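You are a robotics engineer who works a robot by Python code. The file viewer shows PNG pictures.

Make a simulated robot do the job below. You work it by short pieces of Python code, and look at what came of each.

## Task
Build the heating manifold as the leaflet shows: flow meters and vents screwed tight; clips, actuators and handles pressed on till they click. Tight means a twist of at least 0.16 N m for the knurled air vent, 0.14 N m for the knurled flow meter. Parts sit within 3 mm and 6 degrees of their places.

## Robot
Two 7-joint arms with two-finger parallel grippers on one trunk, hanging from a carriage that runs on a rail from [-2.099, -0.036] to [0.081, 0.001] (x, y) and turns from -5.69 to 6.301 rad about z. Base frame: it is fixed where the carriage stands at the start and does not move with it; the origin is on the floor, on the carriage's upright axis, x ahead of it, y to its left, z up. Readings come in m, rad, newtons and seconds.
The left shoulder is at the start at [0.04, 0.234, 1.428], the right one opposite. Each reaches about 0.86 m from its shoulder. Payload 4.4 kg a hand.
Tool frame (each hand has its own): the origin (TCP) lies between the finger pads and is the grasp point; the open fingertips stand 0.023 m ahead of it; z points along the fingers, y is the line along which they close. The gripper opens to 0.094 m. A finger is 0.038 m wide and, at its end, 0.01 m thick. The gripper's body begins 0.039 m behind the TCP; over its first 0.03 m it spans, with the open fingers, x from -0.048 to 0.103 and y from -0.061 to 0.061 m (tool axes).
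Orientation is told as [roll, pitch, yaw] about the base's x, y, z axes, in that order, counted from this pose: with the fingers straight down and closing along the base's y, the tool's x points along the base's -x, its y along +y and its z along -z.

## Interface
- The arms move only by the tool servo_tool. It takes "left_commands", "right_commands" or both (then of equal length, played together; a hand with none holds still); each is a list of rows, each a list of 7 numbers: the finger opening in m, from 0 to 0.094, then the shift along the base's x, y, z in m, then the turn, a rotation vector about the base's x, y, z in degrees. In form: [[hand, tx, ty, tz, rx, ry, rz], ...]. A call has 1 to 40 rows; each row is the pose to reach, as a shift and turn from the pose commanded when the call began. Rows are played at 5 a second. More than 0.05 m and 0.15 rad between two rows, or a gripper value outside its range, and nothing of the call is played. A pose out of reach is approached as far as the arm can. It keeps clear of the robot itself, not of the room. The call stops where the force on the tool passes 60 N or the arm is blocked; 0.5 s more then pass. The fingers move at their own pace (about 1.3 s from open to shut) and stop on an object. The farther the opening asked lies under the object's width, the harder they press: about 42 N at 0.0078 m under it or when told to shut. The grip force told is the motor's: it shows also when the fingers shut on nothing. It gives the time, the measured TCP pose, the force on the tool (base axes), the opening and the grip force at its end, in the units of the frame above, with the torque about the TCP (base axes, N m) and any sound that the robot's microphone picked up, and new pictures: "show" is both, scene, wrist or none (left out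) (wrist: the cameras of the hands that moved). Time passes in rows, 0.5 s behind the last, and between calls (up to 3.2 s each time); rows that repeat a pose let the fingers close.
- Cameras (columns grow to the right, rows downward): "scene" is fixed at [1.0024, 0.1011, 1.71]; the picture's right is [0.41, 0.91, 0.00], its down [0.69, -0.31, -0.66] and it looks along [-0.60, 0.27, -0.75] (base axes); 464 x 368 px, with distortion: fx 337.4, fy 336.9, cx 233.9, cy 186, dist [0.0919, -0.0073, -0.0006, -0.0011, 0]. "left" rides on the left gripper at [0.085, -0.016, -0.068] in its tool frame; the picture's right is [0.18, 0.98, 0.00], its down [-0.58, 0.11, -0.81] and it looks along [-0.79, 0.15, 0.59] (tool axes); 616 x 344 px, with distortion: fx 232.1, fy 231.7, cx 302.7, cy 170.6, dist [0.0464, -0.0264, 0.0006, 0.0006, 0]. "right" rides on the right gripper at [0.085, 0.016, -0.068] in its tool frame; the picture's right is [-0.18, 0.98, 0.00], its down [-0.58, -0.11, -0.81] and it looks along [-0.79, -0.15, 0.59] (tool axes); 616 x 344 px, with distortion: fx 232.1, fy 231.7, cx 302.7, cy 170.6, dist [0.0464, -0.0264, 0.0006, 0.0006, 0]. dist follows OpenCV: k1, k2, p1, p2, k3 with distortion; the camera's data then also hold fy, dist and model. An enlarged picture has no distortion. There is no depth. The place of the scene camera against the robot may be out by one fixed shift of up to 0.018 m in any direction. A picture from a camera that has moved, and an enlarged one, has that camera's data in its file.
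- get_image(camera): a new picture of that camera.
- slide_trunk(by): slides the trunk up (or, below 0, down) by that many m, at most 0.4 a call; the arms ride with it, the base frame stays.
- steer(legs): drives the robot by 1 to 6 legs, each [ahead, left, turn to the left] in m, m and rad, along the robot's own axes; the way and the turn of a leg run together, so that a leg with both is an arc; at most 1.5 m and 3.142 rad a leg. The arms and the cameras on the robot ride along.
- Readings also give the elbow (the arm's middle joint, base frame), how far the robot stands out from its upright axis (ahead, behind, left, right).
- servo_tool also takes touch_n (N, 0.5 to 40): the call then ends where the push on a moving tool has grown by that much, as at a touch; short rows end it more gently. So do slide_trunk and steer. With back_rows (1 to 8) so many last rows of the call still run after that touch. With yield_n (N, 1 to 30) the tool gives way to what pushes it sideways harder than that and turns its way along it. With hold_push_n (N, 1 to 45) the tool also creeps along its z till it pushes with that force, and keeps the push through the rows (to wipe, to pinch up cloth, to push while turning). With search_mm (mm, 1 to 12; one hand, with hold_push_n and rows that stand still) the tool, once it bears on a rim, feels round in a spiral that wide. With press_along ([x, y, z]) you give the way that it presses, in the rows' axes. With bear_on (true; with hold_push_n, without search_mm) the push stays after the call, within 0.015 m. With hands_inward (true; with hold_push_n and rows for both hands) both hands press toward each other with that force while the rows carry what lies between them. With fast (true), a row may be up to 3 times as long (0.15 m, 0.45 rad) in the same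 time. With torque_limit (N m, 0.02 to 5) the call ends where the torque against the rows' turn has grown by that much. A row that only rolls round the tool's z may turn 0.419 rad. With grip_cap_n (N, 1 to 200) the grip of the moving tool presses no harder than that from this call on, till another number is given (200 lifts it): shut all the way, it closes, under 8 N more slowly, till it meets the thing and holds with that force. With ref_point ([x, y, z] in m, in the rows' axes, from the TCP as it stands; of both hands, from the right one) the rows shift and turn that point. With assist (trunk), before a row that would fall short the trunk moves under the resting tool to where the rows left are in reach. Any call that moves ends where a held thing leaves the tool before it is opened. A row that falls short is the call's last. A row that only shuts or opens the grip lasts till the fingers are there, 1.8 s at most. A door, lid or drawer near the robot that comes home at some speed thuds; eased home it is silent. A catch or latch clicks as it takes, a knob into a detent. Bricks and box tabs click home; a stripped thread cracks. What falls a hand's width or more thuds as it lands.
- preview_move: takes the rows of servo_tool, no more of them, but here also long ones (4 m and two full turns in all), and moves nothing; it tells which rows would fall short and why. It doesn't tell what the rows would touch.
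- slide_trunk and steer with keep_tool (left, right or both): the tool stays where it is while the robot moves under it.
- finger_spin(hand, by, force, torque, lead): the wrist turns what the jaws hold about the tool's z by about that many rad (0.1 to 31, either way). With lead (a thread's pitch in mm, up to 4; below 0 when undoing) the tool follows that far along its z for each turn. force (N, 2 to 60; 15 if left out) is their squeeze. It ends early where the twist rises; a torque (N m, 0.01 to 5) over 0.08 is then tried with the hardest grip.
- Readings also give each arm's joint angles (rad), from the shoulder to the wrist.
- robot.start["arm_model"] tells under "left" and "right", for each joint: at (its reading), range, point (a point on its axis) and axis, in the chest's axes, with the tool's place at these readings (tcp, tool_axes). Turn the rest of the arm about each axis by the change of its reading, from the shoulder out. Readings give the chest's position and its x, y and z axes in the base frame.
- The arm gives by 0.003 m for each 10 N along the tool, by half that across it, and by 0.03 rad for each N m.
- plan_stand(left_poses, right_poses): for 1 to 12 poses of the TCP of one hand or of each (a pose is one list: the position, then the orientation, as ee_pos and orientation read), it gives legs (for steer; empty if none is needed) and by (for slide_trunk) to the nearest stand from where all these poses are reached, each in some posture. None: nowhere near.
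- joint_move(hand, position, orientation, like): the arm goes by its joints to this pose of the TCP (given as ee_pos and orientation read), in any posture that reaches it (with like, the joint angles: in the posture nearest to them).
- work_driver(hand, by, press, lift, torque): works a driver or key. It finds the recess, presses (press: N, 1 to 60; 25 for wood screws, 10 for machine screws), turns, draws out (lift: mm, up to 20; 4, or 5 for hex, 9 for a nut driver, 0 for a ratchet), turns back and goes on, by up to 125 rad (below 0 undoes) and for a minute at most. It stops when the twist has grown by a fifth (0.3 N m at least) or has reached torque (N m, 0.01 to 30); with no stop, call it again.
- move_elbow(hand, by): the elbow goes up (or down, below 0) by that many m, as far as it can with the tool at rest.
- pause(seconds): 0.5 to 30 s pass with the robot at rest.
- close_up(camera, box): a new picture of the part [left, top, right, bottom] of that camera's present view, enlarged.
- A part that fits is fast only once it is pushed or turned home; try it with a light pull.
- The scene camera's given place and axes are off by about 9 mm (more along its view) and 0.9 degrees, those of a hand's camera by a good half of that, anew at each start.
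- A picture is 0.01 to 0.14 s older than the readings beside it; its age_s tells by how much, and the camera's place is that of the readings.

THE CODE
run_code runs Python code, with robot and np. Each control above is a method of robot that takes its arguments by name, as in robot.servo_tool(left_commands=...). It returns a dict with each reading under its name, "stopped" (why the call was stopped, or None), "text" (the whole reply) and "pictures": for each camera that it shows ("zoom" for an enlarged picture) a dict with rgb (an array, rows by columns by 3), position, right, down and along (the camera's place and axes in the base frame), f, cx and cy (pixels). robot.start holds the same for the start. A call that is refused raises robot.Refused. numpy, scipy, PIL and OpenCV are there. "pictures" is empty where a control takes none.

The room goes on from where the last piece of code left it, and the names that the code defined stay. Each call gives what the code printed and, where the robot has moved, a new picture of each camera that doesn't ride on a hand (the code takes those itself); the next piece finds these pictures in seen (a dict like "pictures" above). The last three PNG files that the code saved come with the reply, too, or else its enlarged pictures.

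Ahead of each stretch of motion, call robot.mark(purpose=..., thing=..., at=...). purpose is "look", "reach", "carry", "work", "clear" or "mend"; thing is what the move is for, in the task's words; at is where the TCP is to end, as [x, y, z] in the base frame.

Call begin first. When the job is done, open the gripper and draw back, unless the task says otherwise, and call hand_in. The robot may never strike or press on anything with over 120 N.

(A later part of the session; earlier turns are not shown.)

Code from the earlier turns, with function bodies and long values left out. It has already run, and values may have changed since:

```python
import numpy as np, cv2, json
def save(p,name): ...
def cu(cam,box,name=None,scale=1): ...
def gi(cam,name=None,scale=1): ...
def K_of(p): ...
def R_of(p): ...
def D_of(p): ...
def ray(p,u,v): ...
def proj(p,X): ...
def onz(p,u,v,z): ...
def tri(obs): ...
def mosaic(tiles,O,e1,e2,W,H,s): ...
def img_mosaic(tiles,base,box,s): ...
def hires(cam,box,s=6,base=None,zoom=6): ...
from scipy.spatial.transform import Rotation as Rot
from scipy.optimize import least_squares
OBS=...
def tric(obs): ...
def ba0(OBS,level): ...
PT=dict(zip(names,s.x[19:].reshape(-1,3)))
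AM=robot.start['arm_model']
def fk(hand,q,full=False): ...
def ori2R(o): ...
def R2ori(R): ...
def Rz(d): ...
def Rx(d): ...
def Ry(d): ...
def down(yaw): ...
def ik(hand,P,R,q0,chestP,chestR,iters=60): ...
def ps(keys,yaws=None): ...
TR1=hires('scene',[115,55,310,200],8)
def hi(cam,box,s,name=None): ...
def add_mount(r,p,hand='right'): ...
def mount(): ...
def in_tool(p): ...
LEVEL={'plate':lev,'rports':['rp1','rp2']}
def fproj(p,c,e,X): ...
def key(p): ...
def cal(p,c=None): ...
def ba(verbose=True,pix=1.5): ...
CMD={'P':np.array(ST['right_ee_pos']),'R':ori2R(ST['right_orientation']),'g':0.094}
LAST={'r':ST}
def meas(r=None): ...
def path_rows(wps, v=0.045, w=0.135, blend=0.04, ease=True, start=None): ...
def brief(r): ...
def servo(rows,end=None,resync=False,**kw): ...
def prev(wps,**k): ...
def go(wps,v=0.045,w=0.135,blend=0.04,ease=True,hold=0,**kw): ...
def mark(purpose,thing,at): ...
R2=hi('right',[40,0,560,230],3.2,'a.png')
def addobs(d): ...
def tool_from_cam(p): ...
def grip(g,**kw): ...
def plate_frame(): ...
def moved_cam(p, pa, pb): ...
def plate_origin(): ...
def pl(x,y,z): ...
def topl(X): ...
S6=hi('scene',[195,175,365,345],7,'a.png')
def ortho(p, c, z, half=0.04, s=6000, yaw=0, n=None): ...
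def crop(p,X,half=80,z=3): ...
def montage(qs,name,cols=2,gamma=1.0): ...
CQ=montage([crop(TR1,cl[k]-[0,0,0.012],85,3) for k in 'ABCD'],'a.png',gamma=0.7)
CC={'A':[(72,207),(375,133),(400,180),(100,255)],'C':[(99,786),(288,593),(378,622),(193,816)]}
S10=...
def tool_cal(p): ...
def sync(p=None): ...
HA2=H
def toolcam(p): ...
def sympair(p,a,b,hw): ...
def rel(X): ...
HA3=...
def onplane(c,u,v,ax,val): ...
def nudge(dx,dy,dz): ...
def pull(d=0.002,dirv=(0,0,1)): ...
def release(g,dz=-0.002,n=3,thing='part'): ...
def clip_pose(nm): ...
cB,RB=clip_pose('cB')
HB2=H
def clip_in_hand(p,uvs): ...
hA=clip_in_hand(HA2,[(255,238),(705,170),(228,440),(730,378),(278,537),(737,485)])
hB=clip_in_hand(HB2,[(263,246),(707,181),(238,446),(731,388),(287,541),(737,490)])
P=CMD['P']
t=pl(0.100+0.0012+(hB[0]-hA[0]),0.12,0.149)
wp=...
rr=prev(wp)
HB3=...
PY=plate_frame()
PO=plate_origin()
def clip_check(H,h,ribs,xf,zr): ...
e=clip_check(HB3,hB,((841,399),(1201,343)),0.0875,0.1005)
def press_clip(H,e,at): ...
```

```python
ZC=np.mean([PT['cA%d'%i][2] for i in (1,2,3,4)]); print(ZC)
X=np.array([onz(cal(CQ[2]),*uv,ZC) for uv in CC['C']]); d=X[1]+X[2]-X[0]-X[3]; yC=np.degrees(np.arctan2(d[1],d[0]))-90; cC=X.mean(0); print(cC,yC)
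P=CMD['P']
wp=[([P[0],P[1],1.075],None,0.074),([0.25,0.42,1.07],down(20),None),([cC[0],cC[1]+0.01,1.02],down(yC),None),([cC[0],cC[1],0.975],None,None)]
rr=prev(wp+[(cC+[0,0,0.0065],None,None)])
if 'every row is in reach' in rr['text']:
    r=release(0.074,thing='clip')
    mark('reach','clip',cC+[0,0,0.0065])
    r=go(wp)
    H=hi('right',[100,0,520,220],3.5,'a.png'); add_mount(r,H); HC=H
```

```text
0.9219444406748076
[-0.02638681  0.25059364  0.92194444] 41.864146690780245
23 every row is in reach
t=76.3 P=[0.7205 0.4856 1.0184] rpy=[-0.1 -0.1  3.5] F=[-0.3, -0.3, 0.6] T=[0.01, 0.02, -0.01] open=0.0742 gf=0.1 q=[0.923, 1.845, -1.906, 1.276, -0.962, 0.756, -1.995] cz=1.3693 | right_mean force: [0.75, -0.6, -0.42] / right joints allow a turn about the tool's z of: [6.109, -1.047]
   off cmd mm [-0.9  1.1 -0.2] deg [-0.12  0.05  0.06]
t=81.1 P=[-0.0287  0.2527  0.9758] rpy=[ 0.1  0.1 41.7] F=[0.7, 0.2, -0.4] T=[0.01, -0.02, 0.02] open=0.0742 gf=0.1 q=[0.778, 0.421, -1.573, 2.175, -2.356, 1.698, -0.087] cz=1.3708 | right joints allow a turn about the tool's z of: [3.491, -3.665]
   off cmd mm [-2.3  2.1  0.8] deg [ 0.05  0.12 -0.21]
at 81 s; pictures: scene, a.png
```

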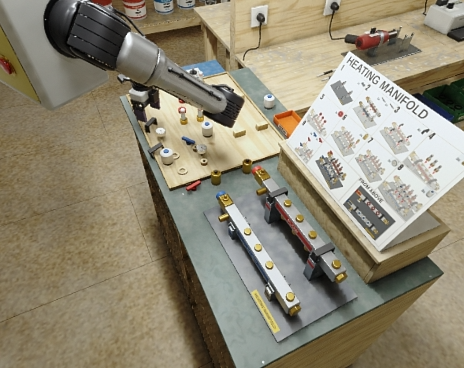

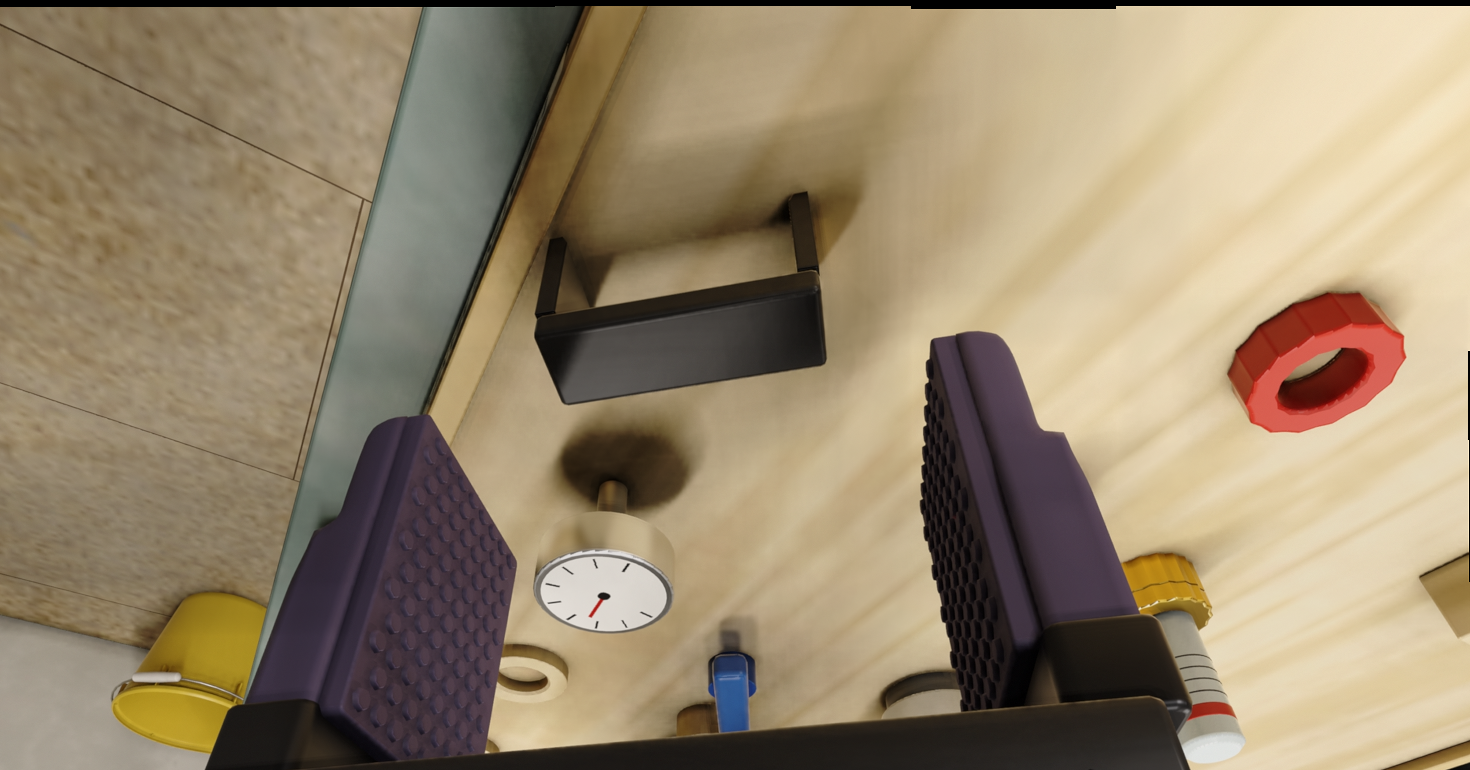

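```python
addobs({'cC1':[(CQ[2],99,786),(HC,534,337)],'cC2':[(CQ[2],288,593),(HC,821,289)],'cC3':[(CQ[2],378,622),(HC,827,364)],'cC4':[(CQ[2],193,816),(HC,564,405)],'th1':[(HC,604,596)],'ring3':[(HC,1323,380),(TR1,539,437)],'fm3':[(HC,1214,748)]})
LEVEL['cA']=['cA%d'%i for i in (1,2,3,4)]+['cC%d'%i for i in (1,2,3,4)]; LEVEL['rings']=['ring1','ring2','ring3']
s=ba(); PY=plate_frame(); PO=plate_origin()
cC,RC=clip_pose('cC'); RC=down(np.degrees(R2ori(RC))[2])
Pg,Rg=sync(HC); print(cC,Pg)
r=go([(cC+[0,0,0.03],RC,None),(cC+[0,0,0.0065],None,None)],v=0.025)
r=grip(0.0)
H=hi('right',[200,60,400,220],5,'a.png'); add_mount(r,H); HC2=H
```

```text
scene [15.   0.6 -6.4] [-0.01  0.34 -0.41] sd [1.7 1.8 1.8] [0.09 0.09 0.09]
left [3.7 0.2 4.2] [-0.36  0.18 -0.26] sd [1.2 1.3 1.4] [0.14 0.12 0.11]
right [ 1.  -1.1 -9.8] [0.05 0.42 0.07] sd [0.3 0.7 0.9] [0.11 0.09 0.05]
cost 280.9 rms px 5.46 sym [[18.4, 47.5, 23.0], [-18.4, 47.6, 23.2]]
  big fm3 scene 543 438 [  6.8 -11.6]
  big fm3 right 1214 748 [-85.2 -52. ]
  big fm2 scene 677 415 [ 0.7 -4.7]
pic max 2.88
[[-0.0153, 0.2256, 0.9223], [-0.0499, 0.2644, 0.9224], [-0.0378, 0.2754, 0.9221], [-0.0031, 0.2368, 0.9219]] 0.051959195444501595 [ 0.1  0.  41.8]
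[-0.02651527  0.25053948  0.92215537] [-0.02712697  0.25298892  0.97459994]
t=82.0 P=[-0.0271  0.2491  0.9288] rpy=[-0.5  0.1 42.3] F=[0.6, 0.0, 0.1] T=[0.05, -0.02, 0.01] open=0.0742 gf=0.0 q=[0.731, 0.422, -1.625, 2.075, -2.428, 1.602, -0.136] cz=1.3708 | right joints allow a turn about the tool's z of: [3.665, -3.665]
   off cmd mm [-0.6 -1.4  0.1] deg [-0.38 -0.26  0.53]
t=83.3 P=[-0.0269  0.2491  0.9289] rpy=[-0.5  0.1 42.3] F=[-0.2, 0.3, -0.2] T=[0.03, -0.01, 0.03] open=0.053 gf=41.9 q=[0.73, 0.422, -1.625, 2.075, -2.428, 1.602, -0.136] cz=1.3708 | right_mean force: [-0.08, -0.1, -0.09] / right joints allow a turn about the tool's z of: [3.665, -3.665]
   off cmd mm [-0.4 -1.4  0.2] deg [-0.38 -0.26  0.53]
at 83 s; pictures: scene, a.png
```

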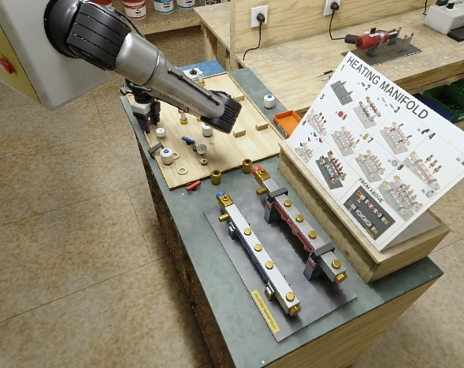

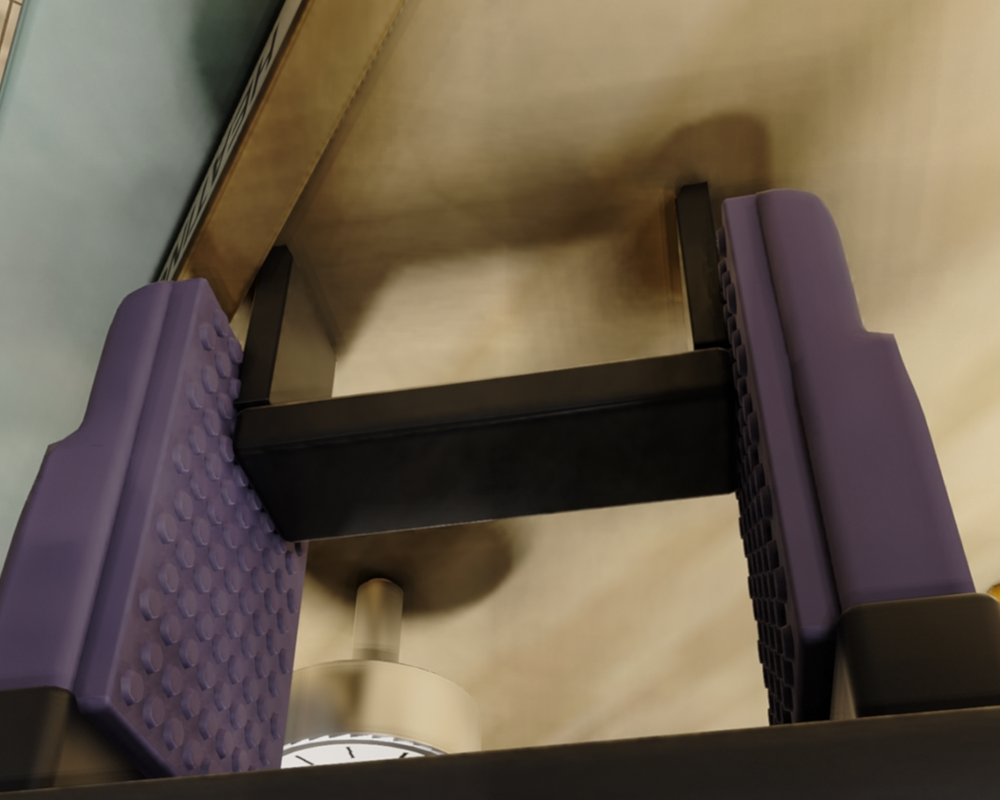

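```python
OBS['fm3']=[o for o in OBS['fm3'] if o[0] is not HC]; addobs({'fm2':[(HC,1214,748)]})
s=ba(); PY=plate_frame(); PO=plate_origin()
hC=clip_in_hand(HC2,[(263,248),(708,182),(233,448),(732,390),(286,542),(738,493)])
sync(HC2); P=CMD['P']
t=pl(0.100+0.0003+hC[0],0.0,0.099)
wp=[([P[0],P[1],1.02],None,0.0),([0.25,0.37,1.04],down(20),None),([t[0],t[1],1.04],down(PY),None),(t,None,None)]
rr=prev(wp)
if 'every row is in reach' in rr['text']:
    mark('carry','clip',pl(0.1,0.0,0.08))
    r=go(wp)
    H=hi('right',[160,0,560,220],4,'a.png'); add_mount(r,H); HC3=H
```

```text
scene [15.2  0.  -6.6] [-0.06  0.35 -0.41] sd [1.7 1.8 1.7] [0.08 0.09 0.08]
left [3.5 0.1 4.5] [-0.35  0.23 -0.24] sd [1.2 1.3 1.4] [0.14 0.12 0.11]
right [ 0.9 -1.2 -9.8] [0.02 0.5  0.04] sd [0.3 0.7 0.9] [0.1  0.09 0.05]
cost 61.1 rms px 0.7 sym [[18.4, 47.5, 22.9], [-18.5, 47.6, 23.2]]
  big P4 scene 1123 838 [ 0.7 -4.3]
pic max 1.94
in hand [-1.01 -0.15  7.78  2.38] [ 4.  1. -8.  1. -2.  6.  5. -1. -2. -1.  2. -5.]
22 right hand would fall short: row 7, 8, 9, 10, 11, 12, 13, 14, 15, 16, 17, 18, 19, 20, 21, 22 (row 7: joint 4 at its end (1 is at the shoulder); short by 0.034 m and 0.035 rad; another posture of the arm reaches the last pose; with assist the robot looks for a place from which the rows are in reach)
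at 83 s; pictures: scene
```

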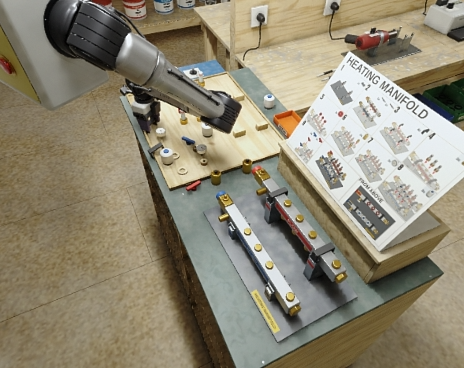

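```python
def slide(by):
    r=robot.slide_trunk(by=by); LAST['r']=r; brief(r); sync(); return r
mark('carry','clip',pl(0.1,0.0,0.08))
r=slide(0.08); P=CMD['P']
wp=[([0.08,0.34,1.03],None,0.0),([0.3,0.39,1.035],down(15),None),([t[0],t[1],1.035],down(PY),None),(t,None,None)]
rr=prev(wp)
if 'every row is in reach' in rr['text']:
    r=go(wp)
    H=hi('right',[160,0,560,220],4,'a.png'); add_mount(r,H); HC3=H
```

```text
t=84.9 P=[-0.0252  0.2484  1.0086] rpy=[-0.5  0.1 42.3] F=[0.0, -0.1, 0.6] T=[-0.02, -0.03, 0.01] open=0.053 gf=41.9 q=[0.733, 0.422, -1.625, 2.08, -2.426, 1.604, -0.134] cz=1.4476 | 
21 every row is in reach
t=89.6 P=[0.7287 0.3671 0.9877] rpy=[ 0.1 -0.1  3.2] F=[0.2, -0.9, 0.0] T=[0.03, -0.01, 0.02] open=0.053 gf=42.1 q=[1.087, 1.714, -2.581, 1.288, -0.227, 0.356, -2.597] cz=1.4513 | right joints allow a turn about the tool's z of: [5.934, -0.349]
   off cmd mm [0.1 1.2 1.9] deg [ 0.06 -0.05 -0.29]
at 90 s; pictures: scene, a.png
```

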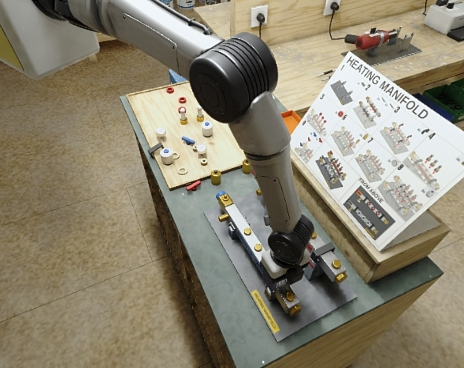

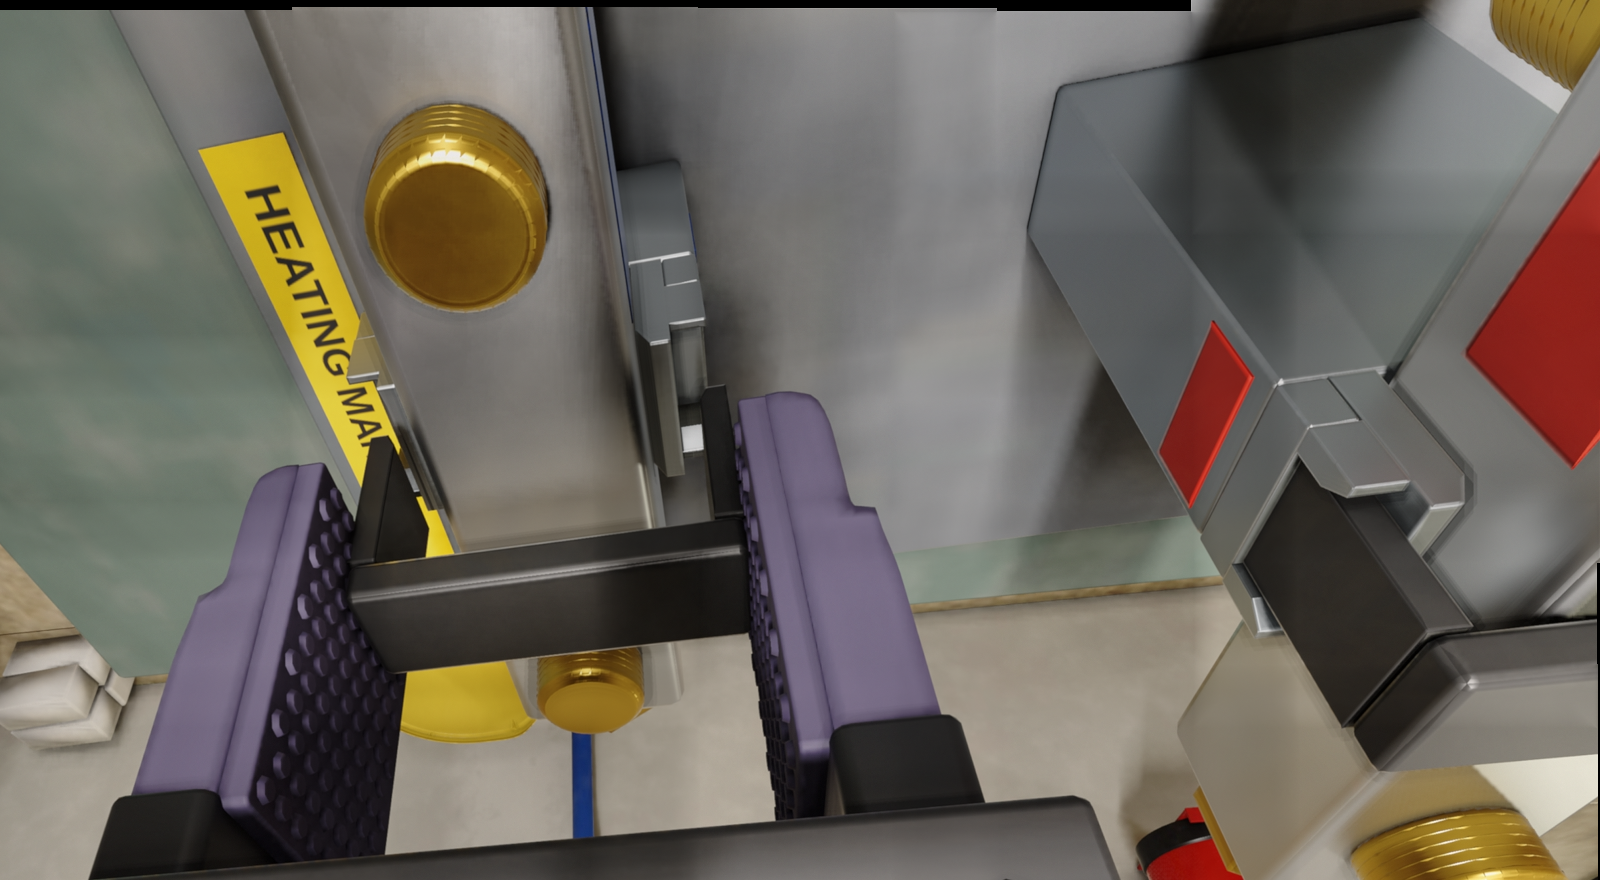

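```python
addobs({'Y1':[(HC3,199,150)],'Y2':[(HC3,283,132)],'B2c':[(HC3,679,159)],'B2sc':[(HC3,689,253)],'Bp3':[(HC3,458,238)],'Bp4':[(HC3,591,708)],'R2a':[(HC3,1058,88)],'R2b':[(HC3,1028,232)],'R2sa':[(HC3,1278,382)],'R2c':[(HC3,1418,17)]})
s=ba(); PY=plate_frame(); PO=plate_origin()
e=clip_check(HC3,hC,((347,378),(705,318)),0.0875,0.0505); print(e)
if np.abs(e).max()<3.5:
    r=press_clip(HC3,e/1000+[0.0004,0],pl(0.1,0.0,0.08))
    H=hi('right',[220,40,380,180],4,'a.png')
```

```text
scene [15.8 -0.3 -7.2] [-0.08  0.31 -0.38] sd [1.7 1.8 1.7] [0.08 0.09 0.08]
left [3.4 0.2 4.4] [-0.32  0.23 -0.24] sd [1.2 1.3 1.4] [0.13 0.12 0.11]
right [  0.7  -1.2 -10. ] [0.02 0.51 0.05] sd [0.3 0.7 0.8] [0.1  0.09 0.05]
cost 71.2 rms px 0.75 sym [[18.4, 47.6, 22.9], [-18.5, 47.7, 23.2]]
  big P4 scene 1123 838 [ 0.6 -4.2]
pic max 1.94
tool [ 99.1   2.7 100.4] [ 99.3   1.3 101.3] [ 0.12 -0.1   3.16]
ribs [ 86.2 -27.4  50.5] [86.3 27.8 50.5]
clip [100.1   2.7  80.4]
[-1.39664778 -2.52676396]
t=91.8 P=[0.729  0.3652 0.9681] rpy=[-0.2 -0.1  3.4] F=[3.8, 5.6, 0.2] T=[-0.3, 0.13, -0.01] open=0.053 gf=42.0 q=[0.894, 1.592, -2.564, 1.239, 0.281, 0.358, -2.974] cz=1.4499 | right joints allow a turn about the tool's z of: [5.934, 0.0] / heard: snap / stopped in row 8 (right hand): the force on the tool changed by as much as was asked; the commanded pose now lies on the row's line, as far along as the tool got
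   off cmd mm [0. 0. 0.] deg [0. 0. 0.]
[99.46649938 -0.6253377  81.66791711]
t=92.6 P=[0.729  0.3643 0.9713] rpy=[ 0.2 -0.2  3.4] F=[3.0, 3.2, -0.9] T=[0.07, -0.13, -0.08] open=0.053 gf=41.2 q=[0.895, 1.611, -2.546, 1.255, 0.253, 0.344, -2.962] cz=1.4501 | right joints allow a turn about the tool's z of: [5.934, 0.0] / heard: pop
   off cmd mm [ 0.  -0.9  0.7] deg [ 0.41 -0.09  0.  ]
[99.41239532 -1.52370997 84.86791711]
at 93 s; pictures: scene, a.png
```

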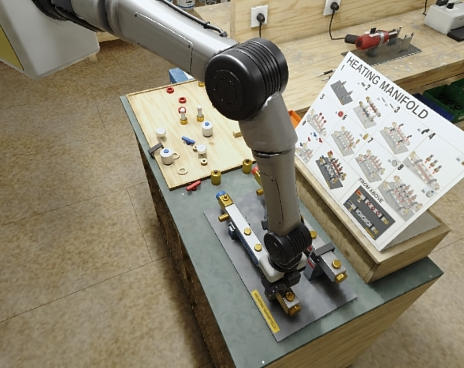

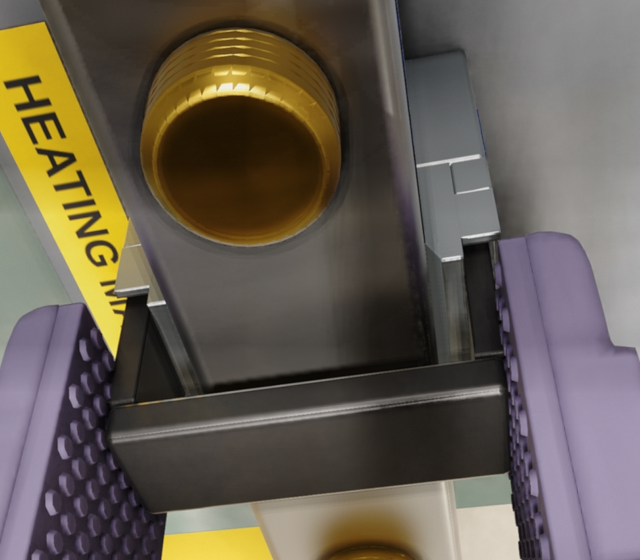

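```python
mark('mend','clip',pl(0.1,0.0,0.1))
r=go([(nudge(0.0005,0.001,0.015),down(PY),0.0)],v=0.006)
print(r['right_elbow'])
r=robot.move_elbow(hand='right',by=-0.12); LAST['r']=r; brief(r); print(r['right_elbow'])
H=hi('right',[160,0,560,220],4,'a.png'); add_mount(r,H); HC4=H
```

```text
t=93.8 P=[0.7284 0.3656 0.9869] rpy=[0.2 0.2 3.4] F=[1.1, -0.8, 0.4] T=[-0.01, 0.01, -0.01] open=0.053 gf=41.8 q=[0.826, 1.66, -2.421, 1.286, 0.082, 0.347, -2.836] cz=1.4532 | right joints allow a turn about the tool's z of: [6.109, -0.349]
   off cmd mm [-1.  -0.6  1.3] deg [ 0.16  0.18 -0.01]
[0.6009, 0.3104, 1.4459]
t=94.3 P=[0.7283 0.3655 0.9866] rpy=[0.2 0.2 3.4] F=[-0.2, -0.5, -0.2] T=[-0.01, 0.01, 0.04] open=0.053 gf=41.6 q=[0.826, 1.66, -2.423, 1.286, 0.084, 0.347, -2.836] cz=1.4532 | right hand out of reach, approached as far as the arm can: row 1
[0.6009, 0.3104, 1.4459]
at 94 s; pictures: scene, a.png
```

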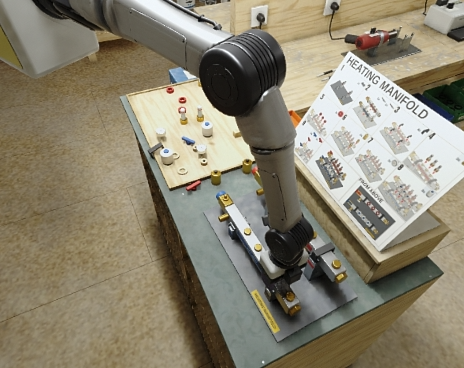

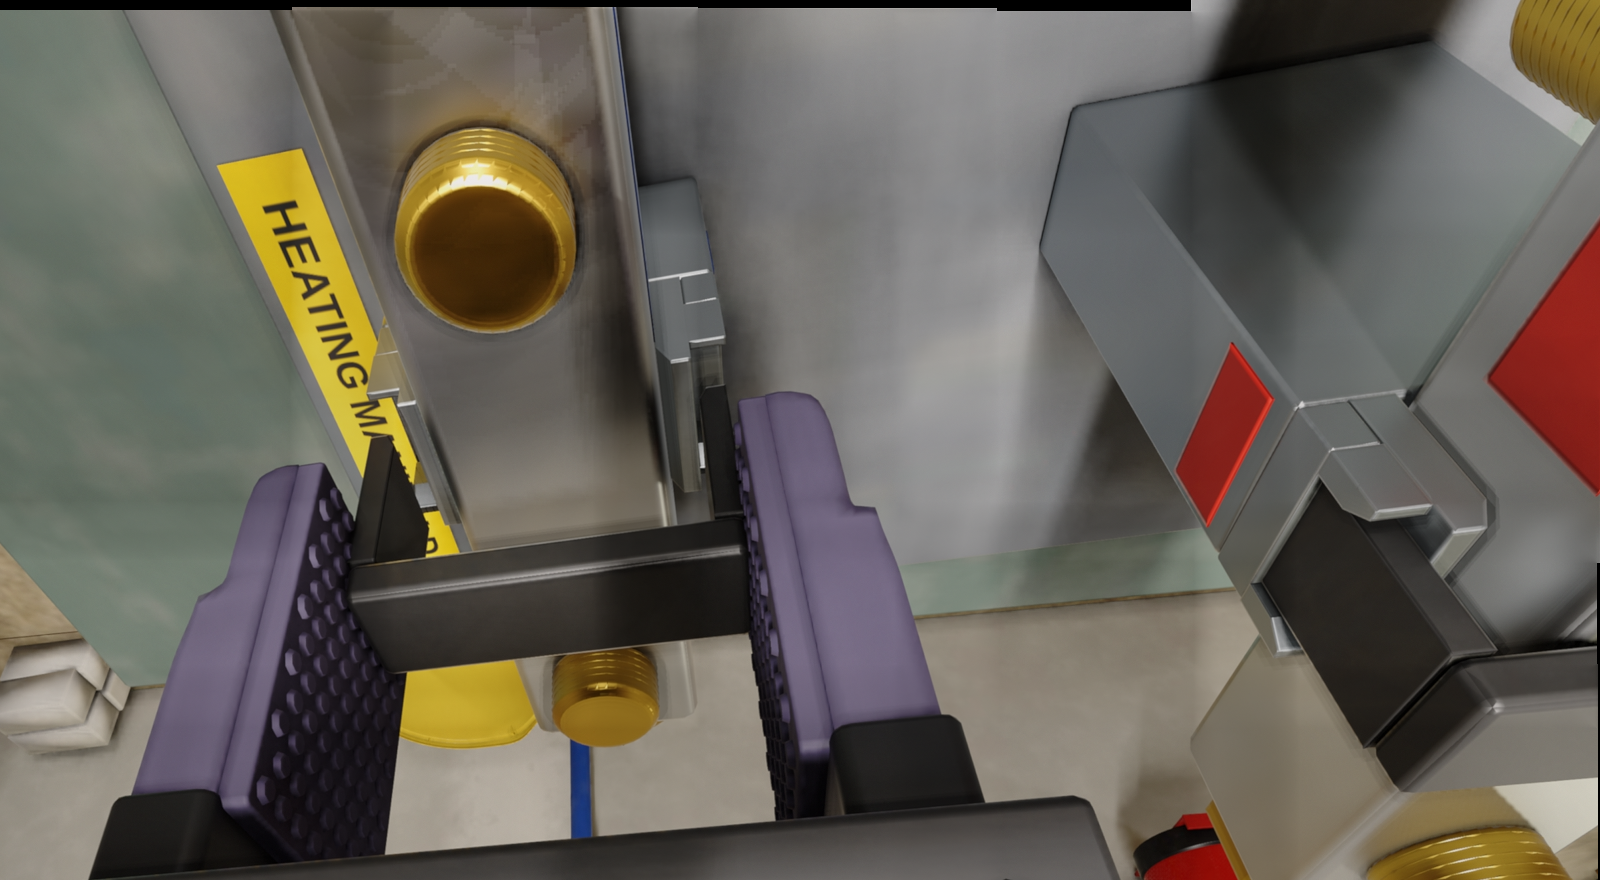

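```python
addobs({'Y1':[(HC4,217,165)],'Y2':[(HC4,302,149)],'B2c':[(HC4,695,177)],'B2sc':[(HC4,708,270)],'Bp3':[(HC4,487,258)],'Bp4':[(HC4,606,721)],'R2a':[(HC4,1072,108)],'R2b':[(HC4,1040,250)],'R2sa':[(HC4,1299,406)],'R2c':[(HC4,1431,41)]})
s=ba(False); PY=plate_frame(); PO=plate_origin()
e=clip_check(HC4,hC,((368,396),(724,339)),0.0875,0.0505); print(e)
Pg,Rg=sync(HC4)
mark('work','clip',pl(0.1,0.0,0.08))
e2=e/1000+[0.0005,0]
r=go([(nudge(e2[0],e2[1],-0.003),down(PY),0.0),(nudge(e2[0],e2[1],-0.026),None,0.0)],v=0.003,blend=0.002,touch_n=12)
print(topl(meas()[0])*1000)
H=hi('right',[220,40,380,180],4,'a.png')
```

```text
tool [97.1 -0.  98.6] [ 98.6  -0.2 100.1] [0.22 0.21 3.44]
ribs [ 86.6 -27.3  50.5] [86.8 27.6 50.5]
clip [98.1  0.1 78.6]
[1.1483755  0.07232059]
t=96.8 P=[0.729  0.3659 0.9681] rpy=[-0.2 -0.1  3.6] F=[1.8, 2.5, -0.8] T=[-0.18, 0.25, -0.13] open=0.053 gf=41.8 q=[0.86, 1.578, -2.548, 1.23, 0.319, 0.363, -2.998] cz=1.4531 | right joints allow a turn about the tool's z of: [5.934, 0.0] / heard: snap / stopped in row 10 (right hand): the force on the tool changed by as much as was asked; the commanded pose now lies on the row's line, as far along as the tool got
   off cmd mm [0. 0. 0.] deg [0. 0. 0.]
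[99.35667177  0.11594151 81.60557857]
at 97 s; pictures: scene, a.png
```

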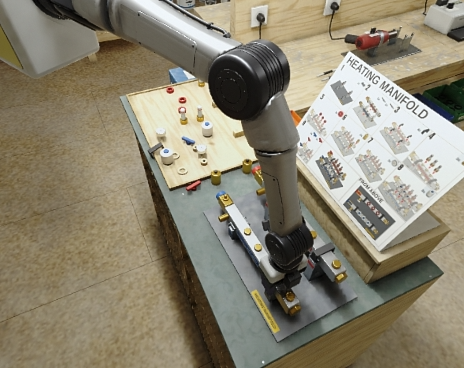

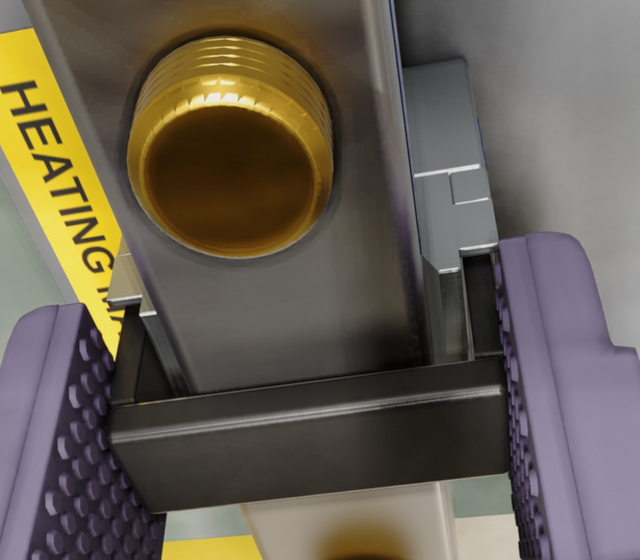

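```python
r=pull(0.0011)
print(topl(meas()[0])*1000)
```

```text
t=97.5 P=[0.729  0.3659 0.9681] rpy=[-0.2 -0.1  3.6] F=[1.1, 0.4, -1.6] T=[-0.02, 0.0, -0.01] open=0.053 gf=42.2 q=[0.86, 1.578, -2.546, 1.229, 0.314, 0.365, -2.995] cz=1.4531 | right joints allow a turn about the tool's z of: [5.934, 0.0]
   off cmd mm [ 0.   0.  -1.1] deg [0. 0. 0.]
[99.35667177  0.11594151 81.60557857]
at 98 s; pictures: scene
```

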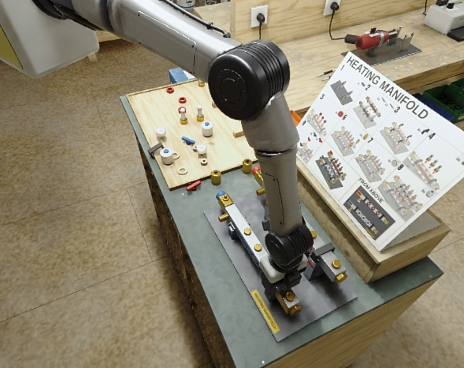

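```python
r=servo([[0,0,0,0.0008,0,0,0]]*3)
ok='pop' not in r['text']
Xs=[tric([(CQ[3],*a),(R2,*b)])[0] for a,b in (((568,777),(149,483)),((870,575),(216,452)),((933,635),(256,476)),((633,840),(186,501)))]
zs=[0.9133,0.9225,0.9225,0.9133]
Xd=np.array([onz(cal(CQ[3]),*uv,z) for uv,z in zip(((568,777),(870,575),(933,635),(633,840)),zs)]); d=Xd[1]+Xd[2]-Xd[0]-Xd[3]
cD=Xd.mean(0); yD=np.degrees(np.arctan2(d[1],d[0]))-90; print(np.round(Xs,4),Xd.round(4),cD,yD,np.linalg.norm(d)/2)
RD=Rz(yD)@Rx(10)@down(0); zD=RD[:,2]; print(zD)
P=CMD['P']
wp=[([P[0],P[1],1.035],None,0.074),([0.3,0.37,1.03],None,None),(cD-zD*0.085+[0.015,0.04,0],RD,None),(cD-zD*0.055,None,None)]
rr=prev(wp+[(cD-zD*0.0065,None,None)])
```

```text
t=98.2 P=[0.7287 0.3655 0.9705] rpy=[ 0.  -0.3  3.6] F=[1.1, 0.4, 0.6] T=[0.04, 0.0, 0.01] open=0.053 gf=41.6 q=[0.866, 1.592, -2.538, 1.243, 0.29, 0.351, -2.983] cz=1.4533 | right_mean force: [0.62, 1.05, 0.1] / right joints allow a turn about the tool's z of: [5.934, 0.0] / heard: pop
   off cmd mm [-0.3 -0.4  0.5] deg [ 0.24 -0.21  0.  ]
[[0.111  0.2008 0.9122]
 [0.094  0.2526 0.9177]
 [0.1101 0.2573 0.9176]
 [0.1258 0.2056 0.9112]] [[0.1116 0.2003 0.9133]
 [0.0975 0.2507 0.9225]
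 [0.1138 0.2554 0.9225]
 [0.1282 0.2055 0.9133]] [0.11280328 0.22796113 0.9179    ] 15.885384303273028 0.05291564145794263
[-0.04752992  0.16701676 -0.98480775]
20 right hand would fall short: row 12, 13, 14, 15, 16, 17, 18, 19, 20 (row 12: joint 1 at its end (1 is at the shoulder); short by 0.04 m and 0.0 rad; another posture of the arm reaches the last pose; with assist the robot looks for a place from which the rows are in reach)
at 98 s; pictures: scene
```

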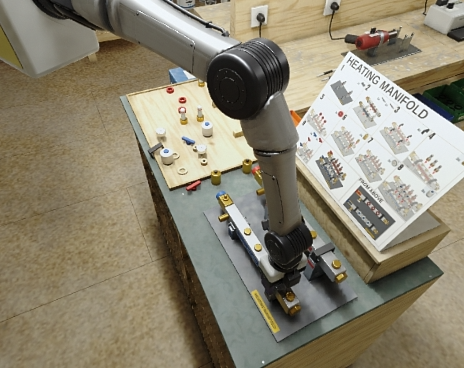

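```python
def chest(r=None):
    r=r or LAST['r']; return np.array(r['chest position']),np.array(r['chest axes']).T
def selfmotion(q0,n=40,step=0.12):
    P,R=fk('right',q0); rg=np.array(AM['right']['range']); out=[]
    for sg in (1,-1):
        q=np.array(q0,float); prevn=None; seq=[]
        for i in range(n):
            p,Rt,pts,axs=fk('right',q,True); J=np.vstack([np.cross(axs,p-pts).T,axs.T]); nv=np.linalg.svd(J)[2][-1]
            if prevn is None: nv*=sg
            elif nv@prevn<0: nv=-nv
            prevn=nv; q=q+step*nv
            for _ in range(3):
                p,Rt,pts,axs=fk('right',q,True); J=np.vstack([np.cross(axs,p-pts).T,axs.T])
                q=q+np.linalg.pinv(J)@np.r_[P-p,Rot.from_matrix(R@Rt.T).as_rotvec()]
            cp,cR=chest(); el=cp+cR@fk('right',q,True)[2][3]
            seq.append((q.copy(),el,min((q-rg[:,0]).min(),(rg[:,1]-q).min())))
        out.append(seq)
    return out
sm=selfmotion(LAST['r']['right_joint angles'])
for seq in sm:
    for q,el,m in seq[::4]: print(q.round(2),el.round(3),round(m,2))
    print()
```

```text
[ 0.78  1.59 -2.46  1.24  0.3   0.35 -2.99] [0.591 0.326 1.427] 0.01
[ 0.44  1.58 -2.12  1.24  0.34  0.35 -3.02] [0.59  0.328 1.427] -0.01
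[ 0.09  1.58 -1.79  1.24  0.36  0.36 -3.03] [0.589 0.33  1.427] -0.03
[-0.25  1.58 -1.45  1.24  0.37  0.36 -3.04] [0.589 0.331 1.427] -0.04
[-0.59  1.58 -1.12  1.24  0.39  0.36 -3.06] [0.588 0.332 1.426] -0.05
[-0.93  1.59 -0.78  1.24  0.42  0.36 -3.07] [0.587 0.334 1.426] -0.07
[-1.28  1.6  -0.46  1.24  0.47  0.37 -3.11] [0.585 0.337 1.426] -0.13
[-1.6   1.65 -0.22  1.24  0.66  0.4  -3.24] [0.577 0.351 1.422] -0.45
[-1.79  1.76 -0.21  1.24  1.01  0.5  -3.44] [0.555 0.379 1.41 ] -0.63
[-1.95  1.92 -0.31  1.24  1.36  0.67 -3.57] [0.522 0.411 1.382] -0.79

[ 0.95  1.6  -2.62  1.24  0.27  0.35 -2.97] [0.592 0.324 1.428] -0.05
[ 1.28  1.63 -2.89  1.24  0.12  0.34 -2.86] [0.597 0.314 1.428] -0.32
[ 1.45  1.7  -2.95  1.24 -0.23  0.35 -2.61] [0.607 0.292 1.428] -0.38
[ 1.56  1.79 -2.92  1.24 -0.6   0.39 -2.35] [0.617 0.265 1.424] -0.35
[ 1.67  1.9  -2.84  1.24 -0.97  0.48 -2.12] [0.625 0.229 1.412] -0.28
[ 1.81  2.05 -2.73  1.24 -1.32  0.65 -1.98] [0.628 0.184 1.387] -0.16
[ 1.99  2.22 -2.57  1.24 -1.63  0.87 -1.95] [0.619 0.139 1.343] -0.0
[ 2.18  2.39 -2.39  1.24 -1.9   1.11 -2.01] [0.594 0.109 1.287] 0.18
[ 2.38  2.53 -2.19  1.24 -2.17  1.32 -2.12] [0.558 0.102 1.229] 0.04
[ 2.6   2.63 -1.98  1.24 -2.44  1.5  -2.28] [0.516 0.12  1.18 ] -0.06
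at 98 s; pictures: none, as the robot has not moved
```

```python
mark('mend','clip',pl(0.1,0.0,0.125))
sync()
r=go([(nudge(0,0,0.042),down(PY),0.0)],v=0.015)
r=robot.steer(legs=[[0,0,-0.52]],keep_tool='right'); LAST['r']=r; brief(r); print(r['right_elbow'],r['robot x, y, heading'],r['left_ee_pos']); sync()
print(topl(CMD['P'])*1000)
```

```text
t=99.7 P=[0.7301 0.3624 1.0119] rpy=[0.2 0.2 3.5] F=[0.1, -0.2, -0.3] T=[0.01, 0.01, -0.02] open=0.053 gf=41.6 q=[0.728, 1.738, -2.267, 1.347, -0.099, 0.351, -2.707] cz=1.4532 | right joints allow a turn about the tool's z of: [6.283, -1.047]
   off cmd mm [ 1.4 -3.1 -0.6] deg [0.16 0.24 0.05]
t=104.4 P=[0.7291 0.3665 1.0121] rpy=[0.1 0.3 3.3] F=[-0.1, 0.7, -0.1] T=[-0.02, -0.01, -0.03] open=0.053 gf=42.0 q=[0.665, 1.351, -1.307, 1.276, -1.56, 0.92, -1.744] cz=1.4532 | 
[0.6682, 0.1125, 1.3703] [0.0747, 0.0009, 1.563] [-0.3471, 0.3174, 1.1543]
[ 99.49251294   0.70885565 125.60557857]
at 104 s; pictures: scene
```

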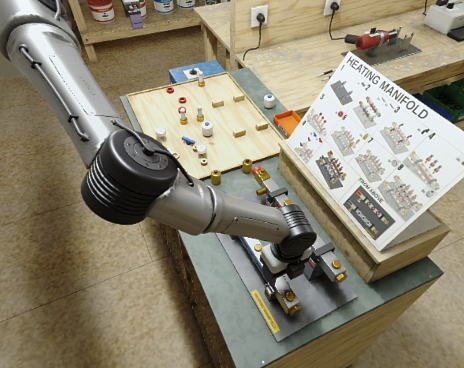

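```python
r=go([(pl(0.0993,0.0002,0.100),down(PY),0.0)],v=0.012)
H=hi('right',[160,0,560,220],4,'a.png'); add_mount(r,H); HC5=H
```

```text
t=105.5 P=[0.7278 0.3666 0.9873] rpy=[-0.2 -0.3  3.3] F=[0.1, 0.2, 0.0] T=[0.02, 0.0, -0.02] open=0.053 gf=42.3 q=[0.641, 1.3, -1.314, 1.21, -1.562, 0.888, -1.761] cz=1.4532 | right joints allow a turn about the tool's z of: [4.712, -1.222]
   off cmd mm [-1.1  0.6  0.8] deg [-0.15 -0.3  -0.12]
at 105 s; pictures: scene, a.png
```

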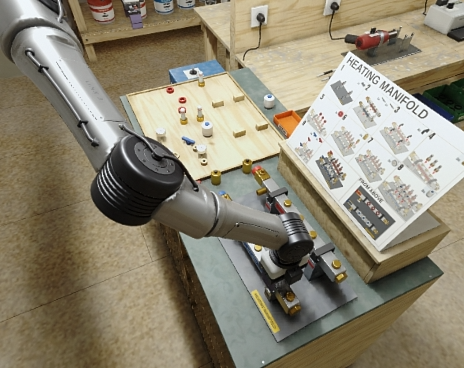

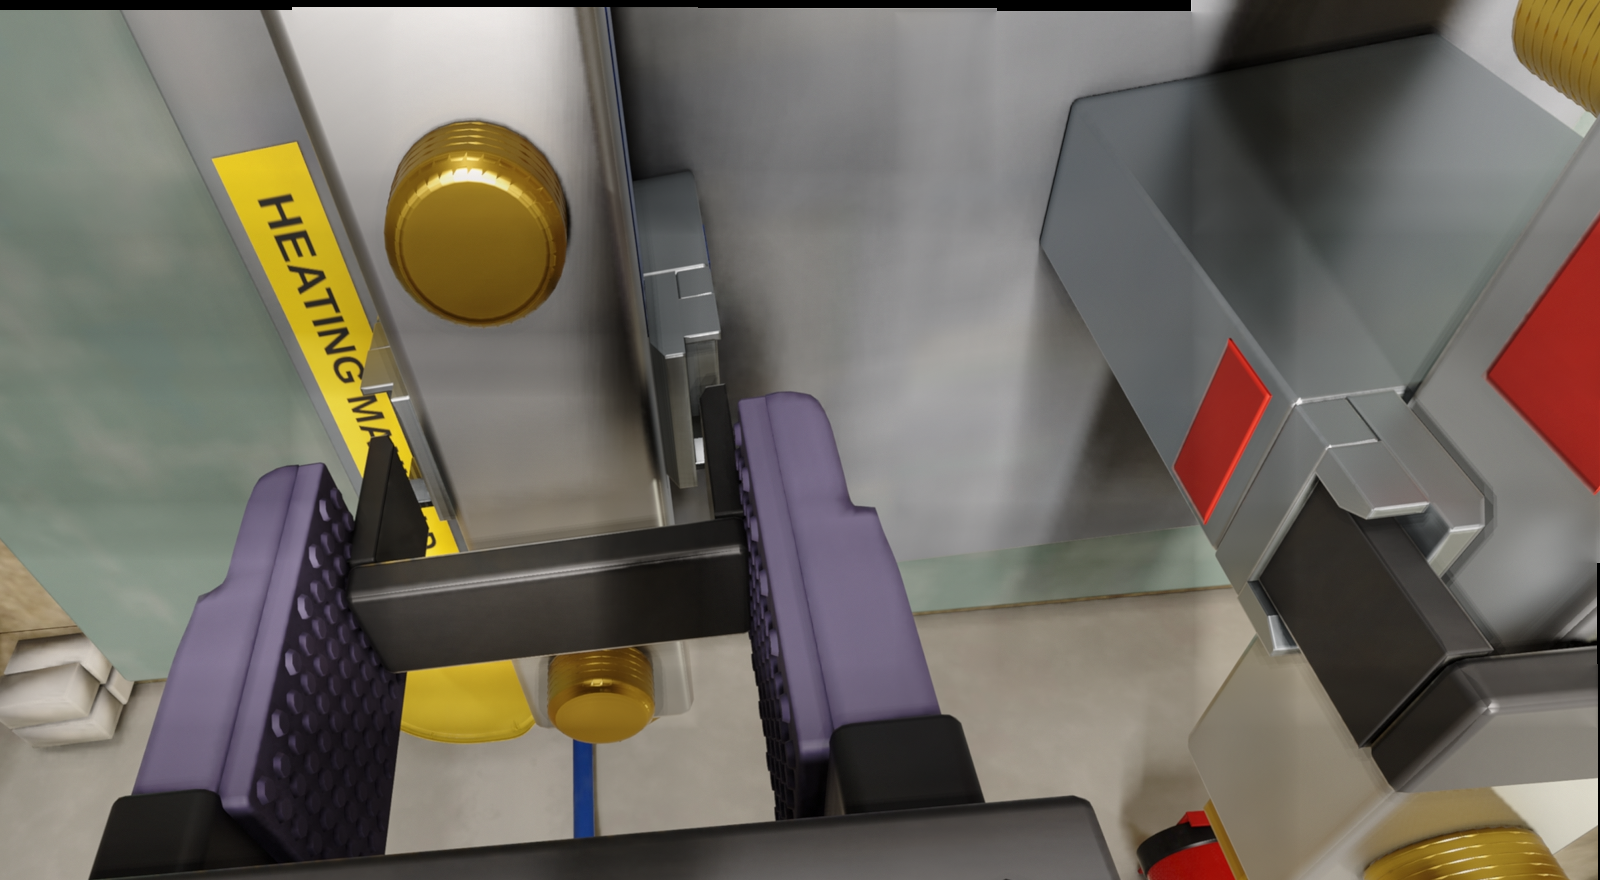

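```python
addobs({'Y1':[(HC5,212,158)],'Y2':[(HC5,297,141)],'B2c':[(HC5,691,170)],'B2sc':[(HC5,704,264)],'R2a':[(HC5,1073,101)],'R2b':[(HC5,1040,244)],'R2sa':[(HC5,1296,403)],'R2c':[(HC5,1437,32)]})
s=ba(False); PY=plate_frame(); PO=plate_origin()
e=clip_check(HC5,hC,((361,390),(720,334)),0.0875,0.0505); print(e)
Pg,Rg=sync(HC5)
mark('work','clip',pl(0.1,0.0,0.08))
e2=e/1000+[0.0004,0]
r=go([(nudge(e2[0],e2[1],-0.003),down(PY),0.0),(nudge(e2[0],e2[1],-0.030),None,0.0)],v=0.003,blend=0.002,touch_n=25)
print(topl(meas()[0])*1000)
r=pull(0.0022); print(topl(meas()[0])*1000)
H=hi('right',[220,40,380,180],4,'a.png')
```

```text
tool [97.8  1.1 98.8] [ 98.2   0.9 100.5] [-0.17 -0.13  3.3 ]
ribs [ 86.5 -27.4  50.5] [86.8 27.9 50.5]
clip [98.8  1.  78.8]
[ 0.31078637 -0.76829406]
t=108.3 P=[0.7279 0.3642 0.969 ] rpy=[-0.2 -0.2  3.2] F=[1.6, 2.0, -0.2] T=[0.02, -0.06, 0.0] open=0.053 gf=41.6 q=[0.62, 1.262, -1.314, 1.152, -1.548, 0.866, -1.791] cz=1.453 | right joints allow a turn about the tool's z of: [4.712, -1.222] / heard: snap / stopped in row 11 (right hand): the force on the tool changed by as much as was asked; the commanded pose now lies on the row's line, as far along as the tool got
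   off cmd mm [0. 0. 0.] deg [0. 0. 0.]
[98.14452807 -1.52015806 82.18719082]
t=108.9 P=[0.7279 0.3642 0.969 ] rpy=[-0.2 -0.2  3.2] F=[3.5, 4.2, -6.3] T=[0.02, -0.06, 0.01] open=0.053 gf=42.8 q=[0.62, 1.262, -1.314, 1.154, -1.55, 0.864, -1.791] cz=1.4531 | right joints allow a turn about the tool's z of: [4.712, -1.222]
   off cmd mm [ 0.   0.  -2.2] deg [0. 0. 0.]
[98.14452807 -1.52015806 82.18719082]
at 109 s; pictures: scene, a.png
```

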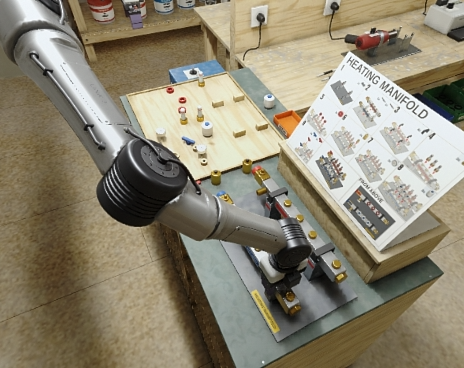

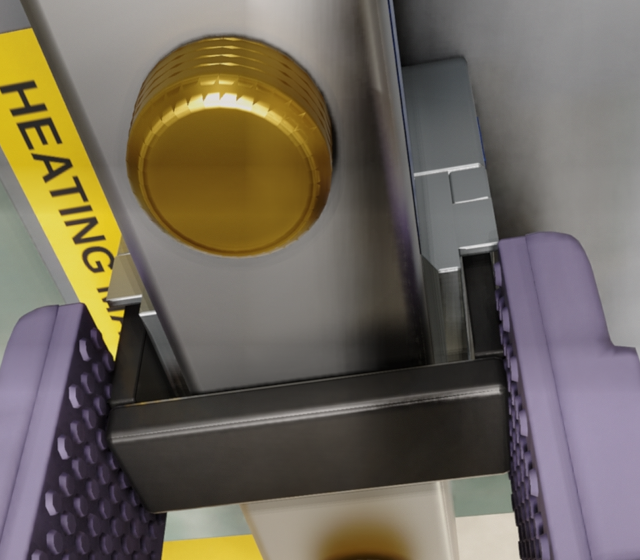

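```python
P=CMD['P']
wp=[([P[0],P[1],1.035],None,0.074),([0.3,0.33,1.03],None,None),(cD-zD*0.10+[0.015,0.02,0],RD,None),(cD-zD*0.055,None,None)]
rr=prev(wp+[(cD-zD*0.0065,None,None)])
if 'every row is in reach' in rr['text']:
    r=release(0.074,thing='clip')
    mark('reach','clip',cD-zD*0.0065)
    r=go(wp)
    H=hi('right',[100,0,520,220],3.5,'a.png'); add_mount(r,H); HD=H
```

```text
19 every row is in reach
t=109.9 P=[0.7302 0.3651 0.968 ] rpy=[0.  0.3 3.3] F=[0.0, -0.1, -0.2] T=[0.04, -0.01, -0.01] open=0.0741 gf=0.0 q=[0.616, 1.262, -1.311, 1.148, -1.536, 0.862, -1.805] cz=1.4532 | right_mean force: [0.15, 0.22, 0.01] / right joints allow a turn about the tool's z of: [4.712, -1.222]
   off cmd mm [ 2.3  0.9 -1.2] deg [0.14 0.52 0.11]
t=113.9 P=[0.1159 0.2187 0.973 ] rpy=[10.5  0.2 16.2] F=[0.3, 0.0, 0.0] T=[-0.01, 0.02, 0.04] open=0.0741 gf=0.1 q=[0.492, 0.468, -1.634, 2.112, -2.859, 1.569, -0.211] cz=1.4535 | right joints allow a turn about the tool's z of: [3.142, -3.665]
   off cmd mm [ 0.5 -0.1  0.9] deg [0.47 0.32 0.33]
at 114 s; pictures: scene, a.png
```

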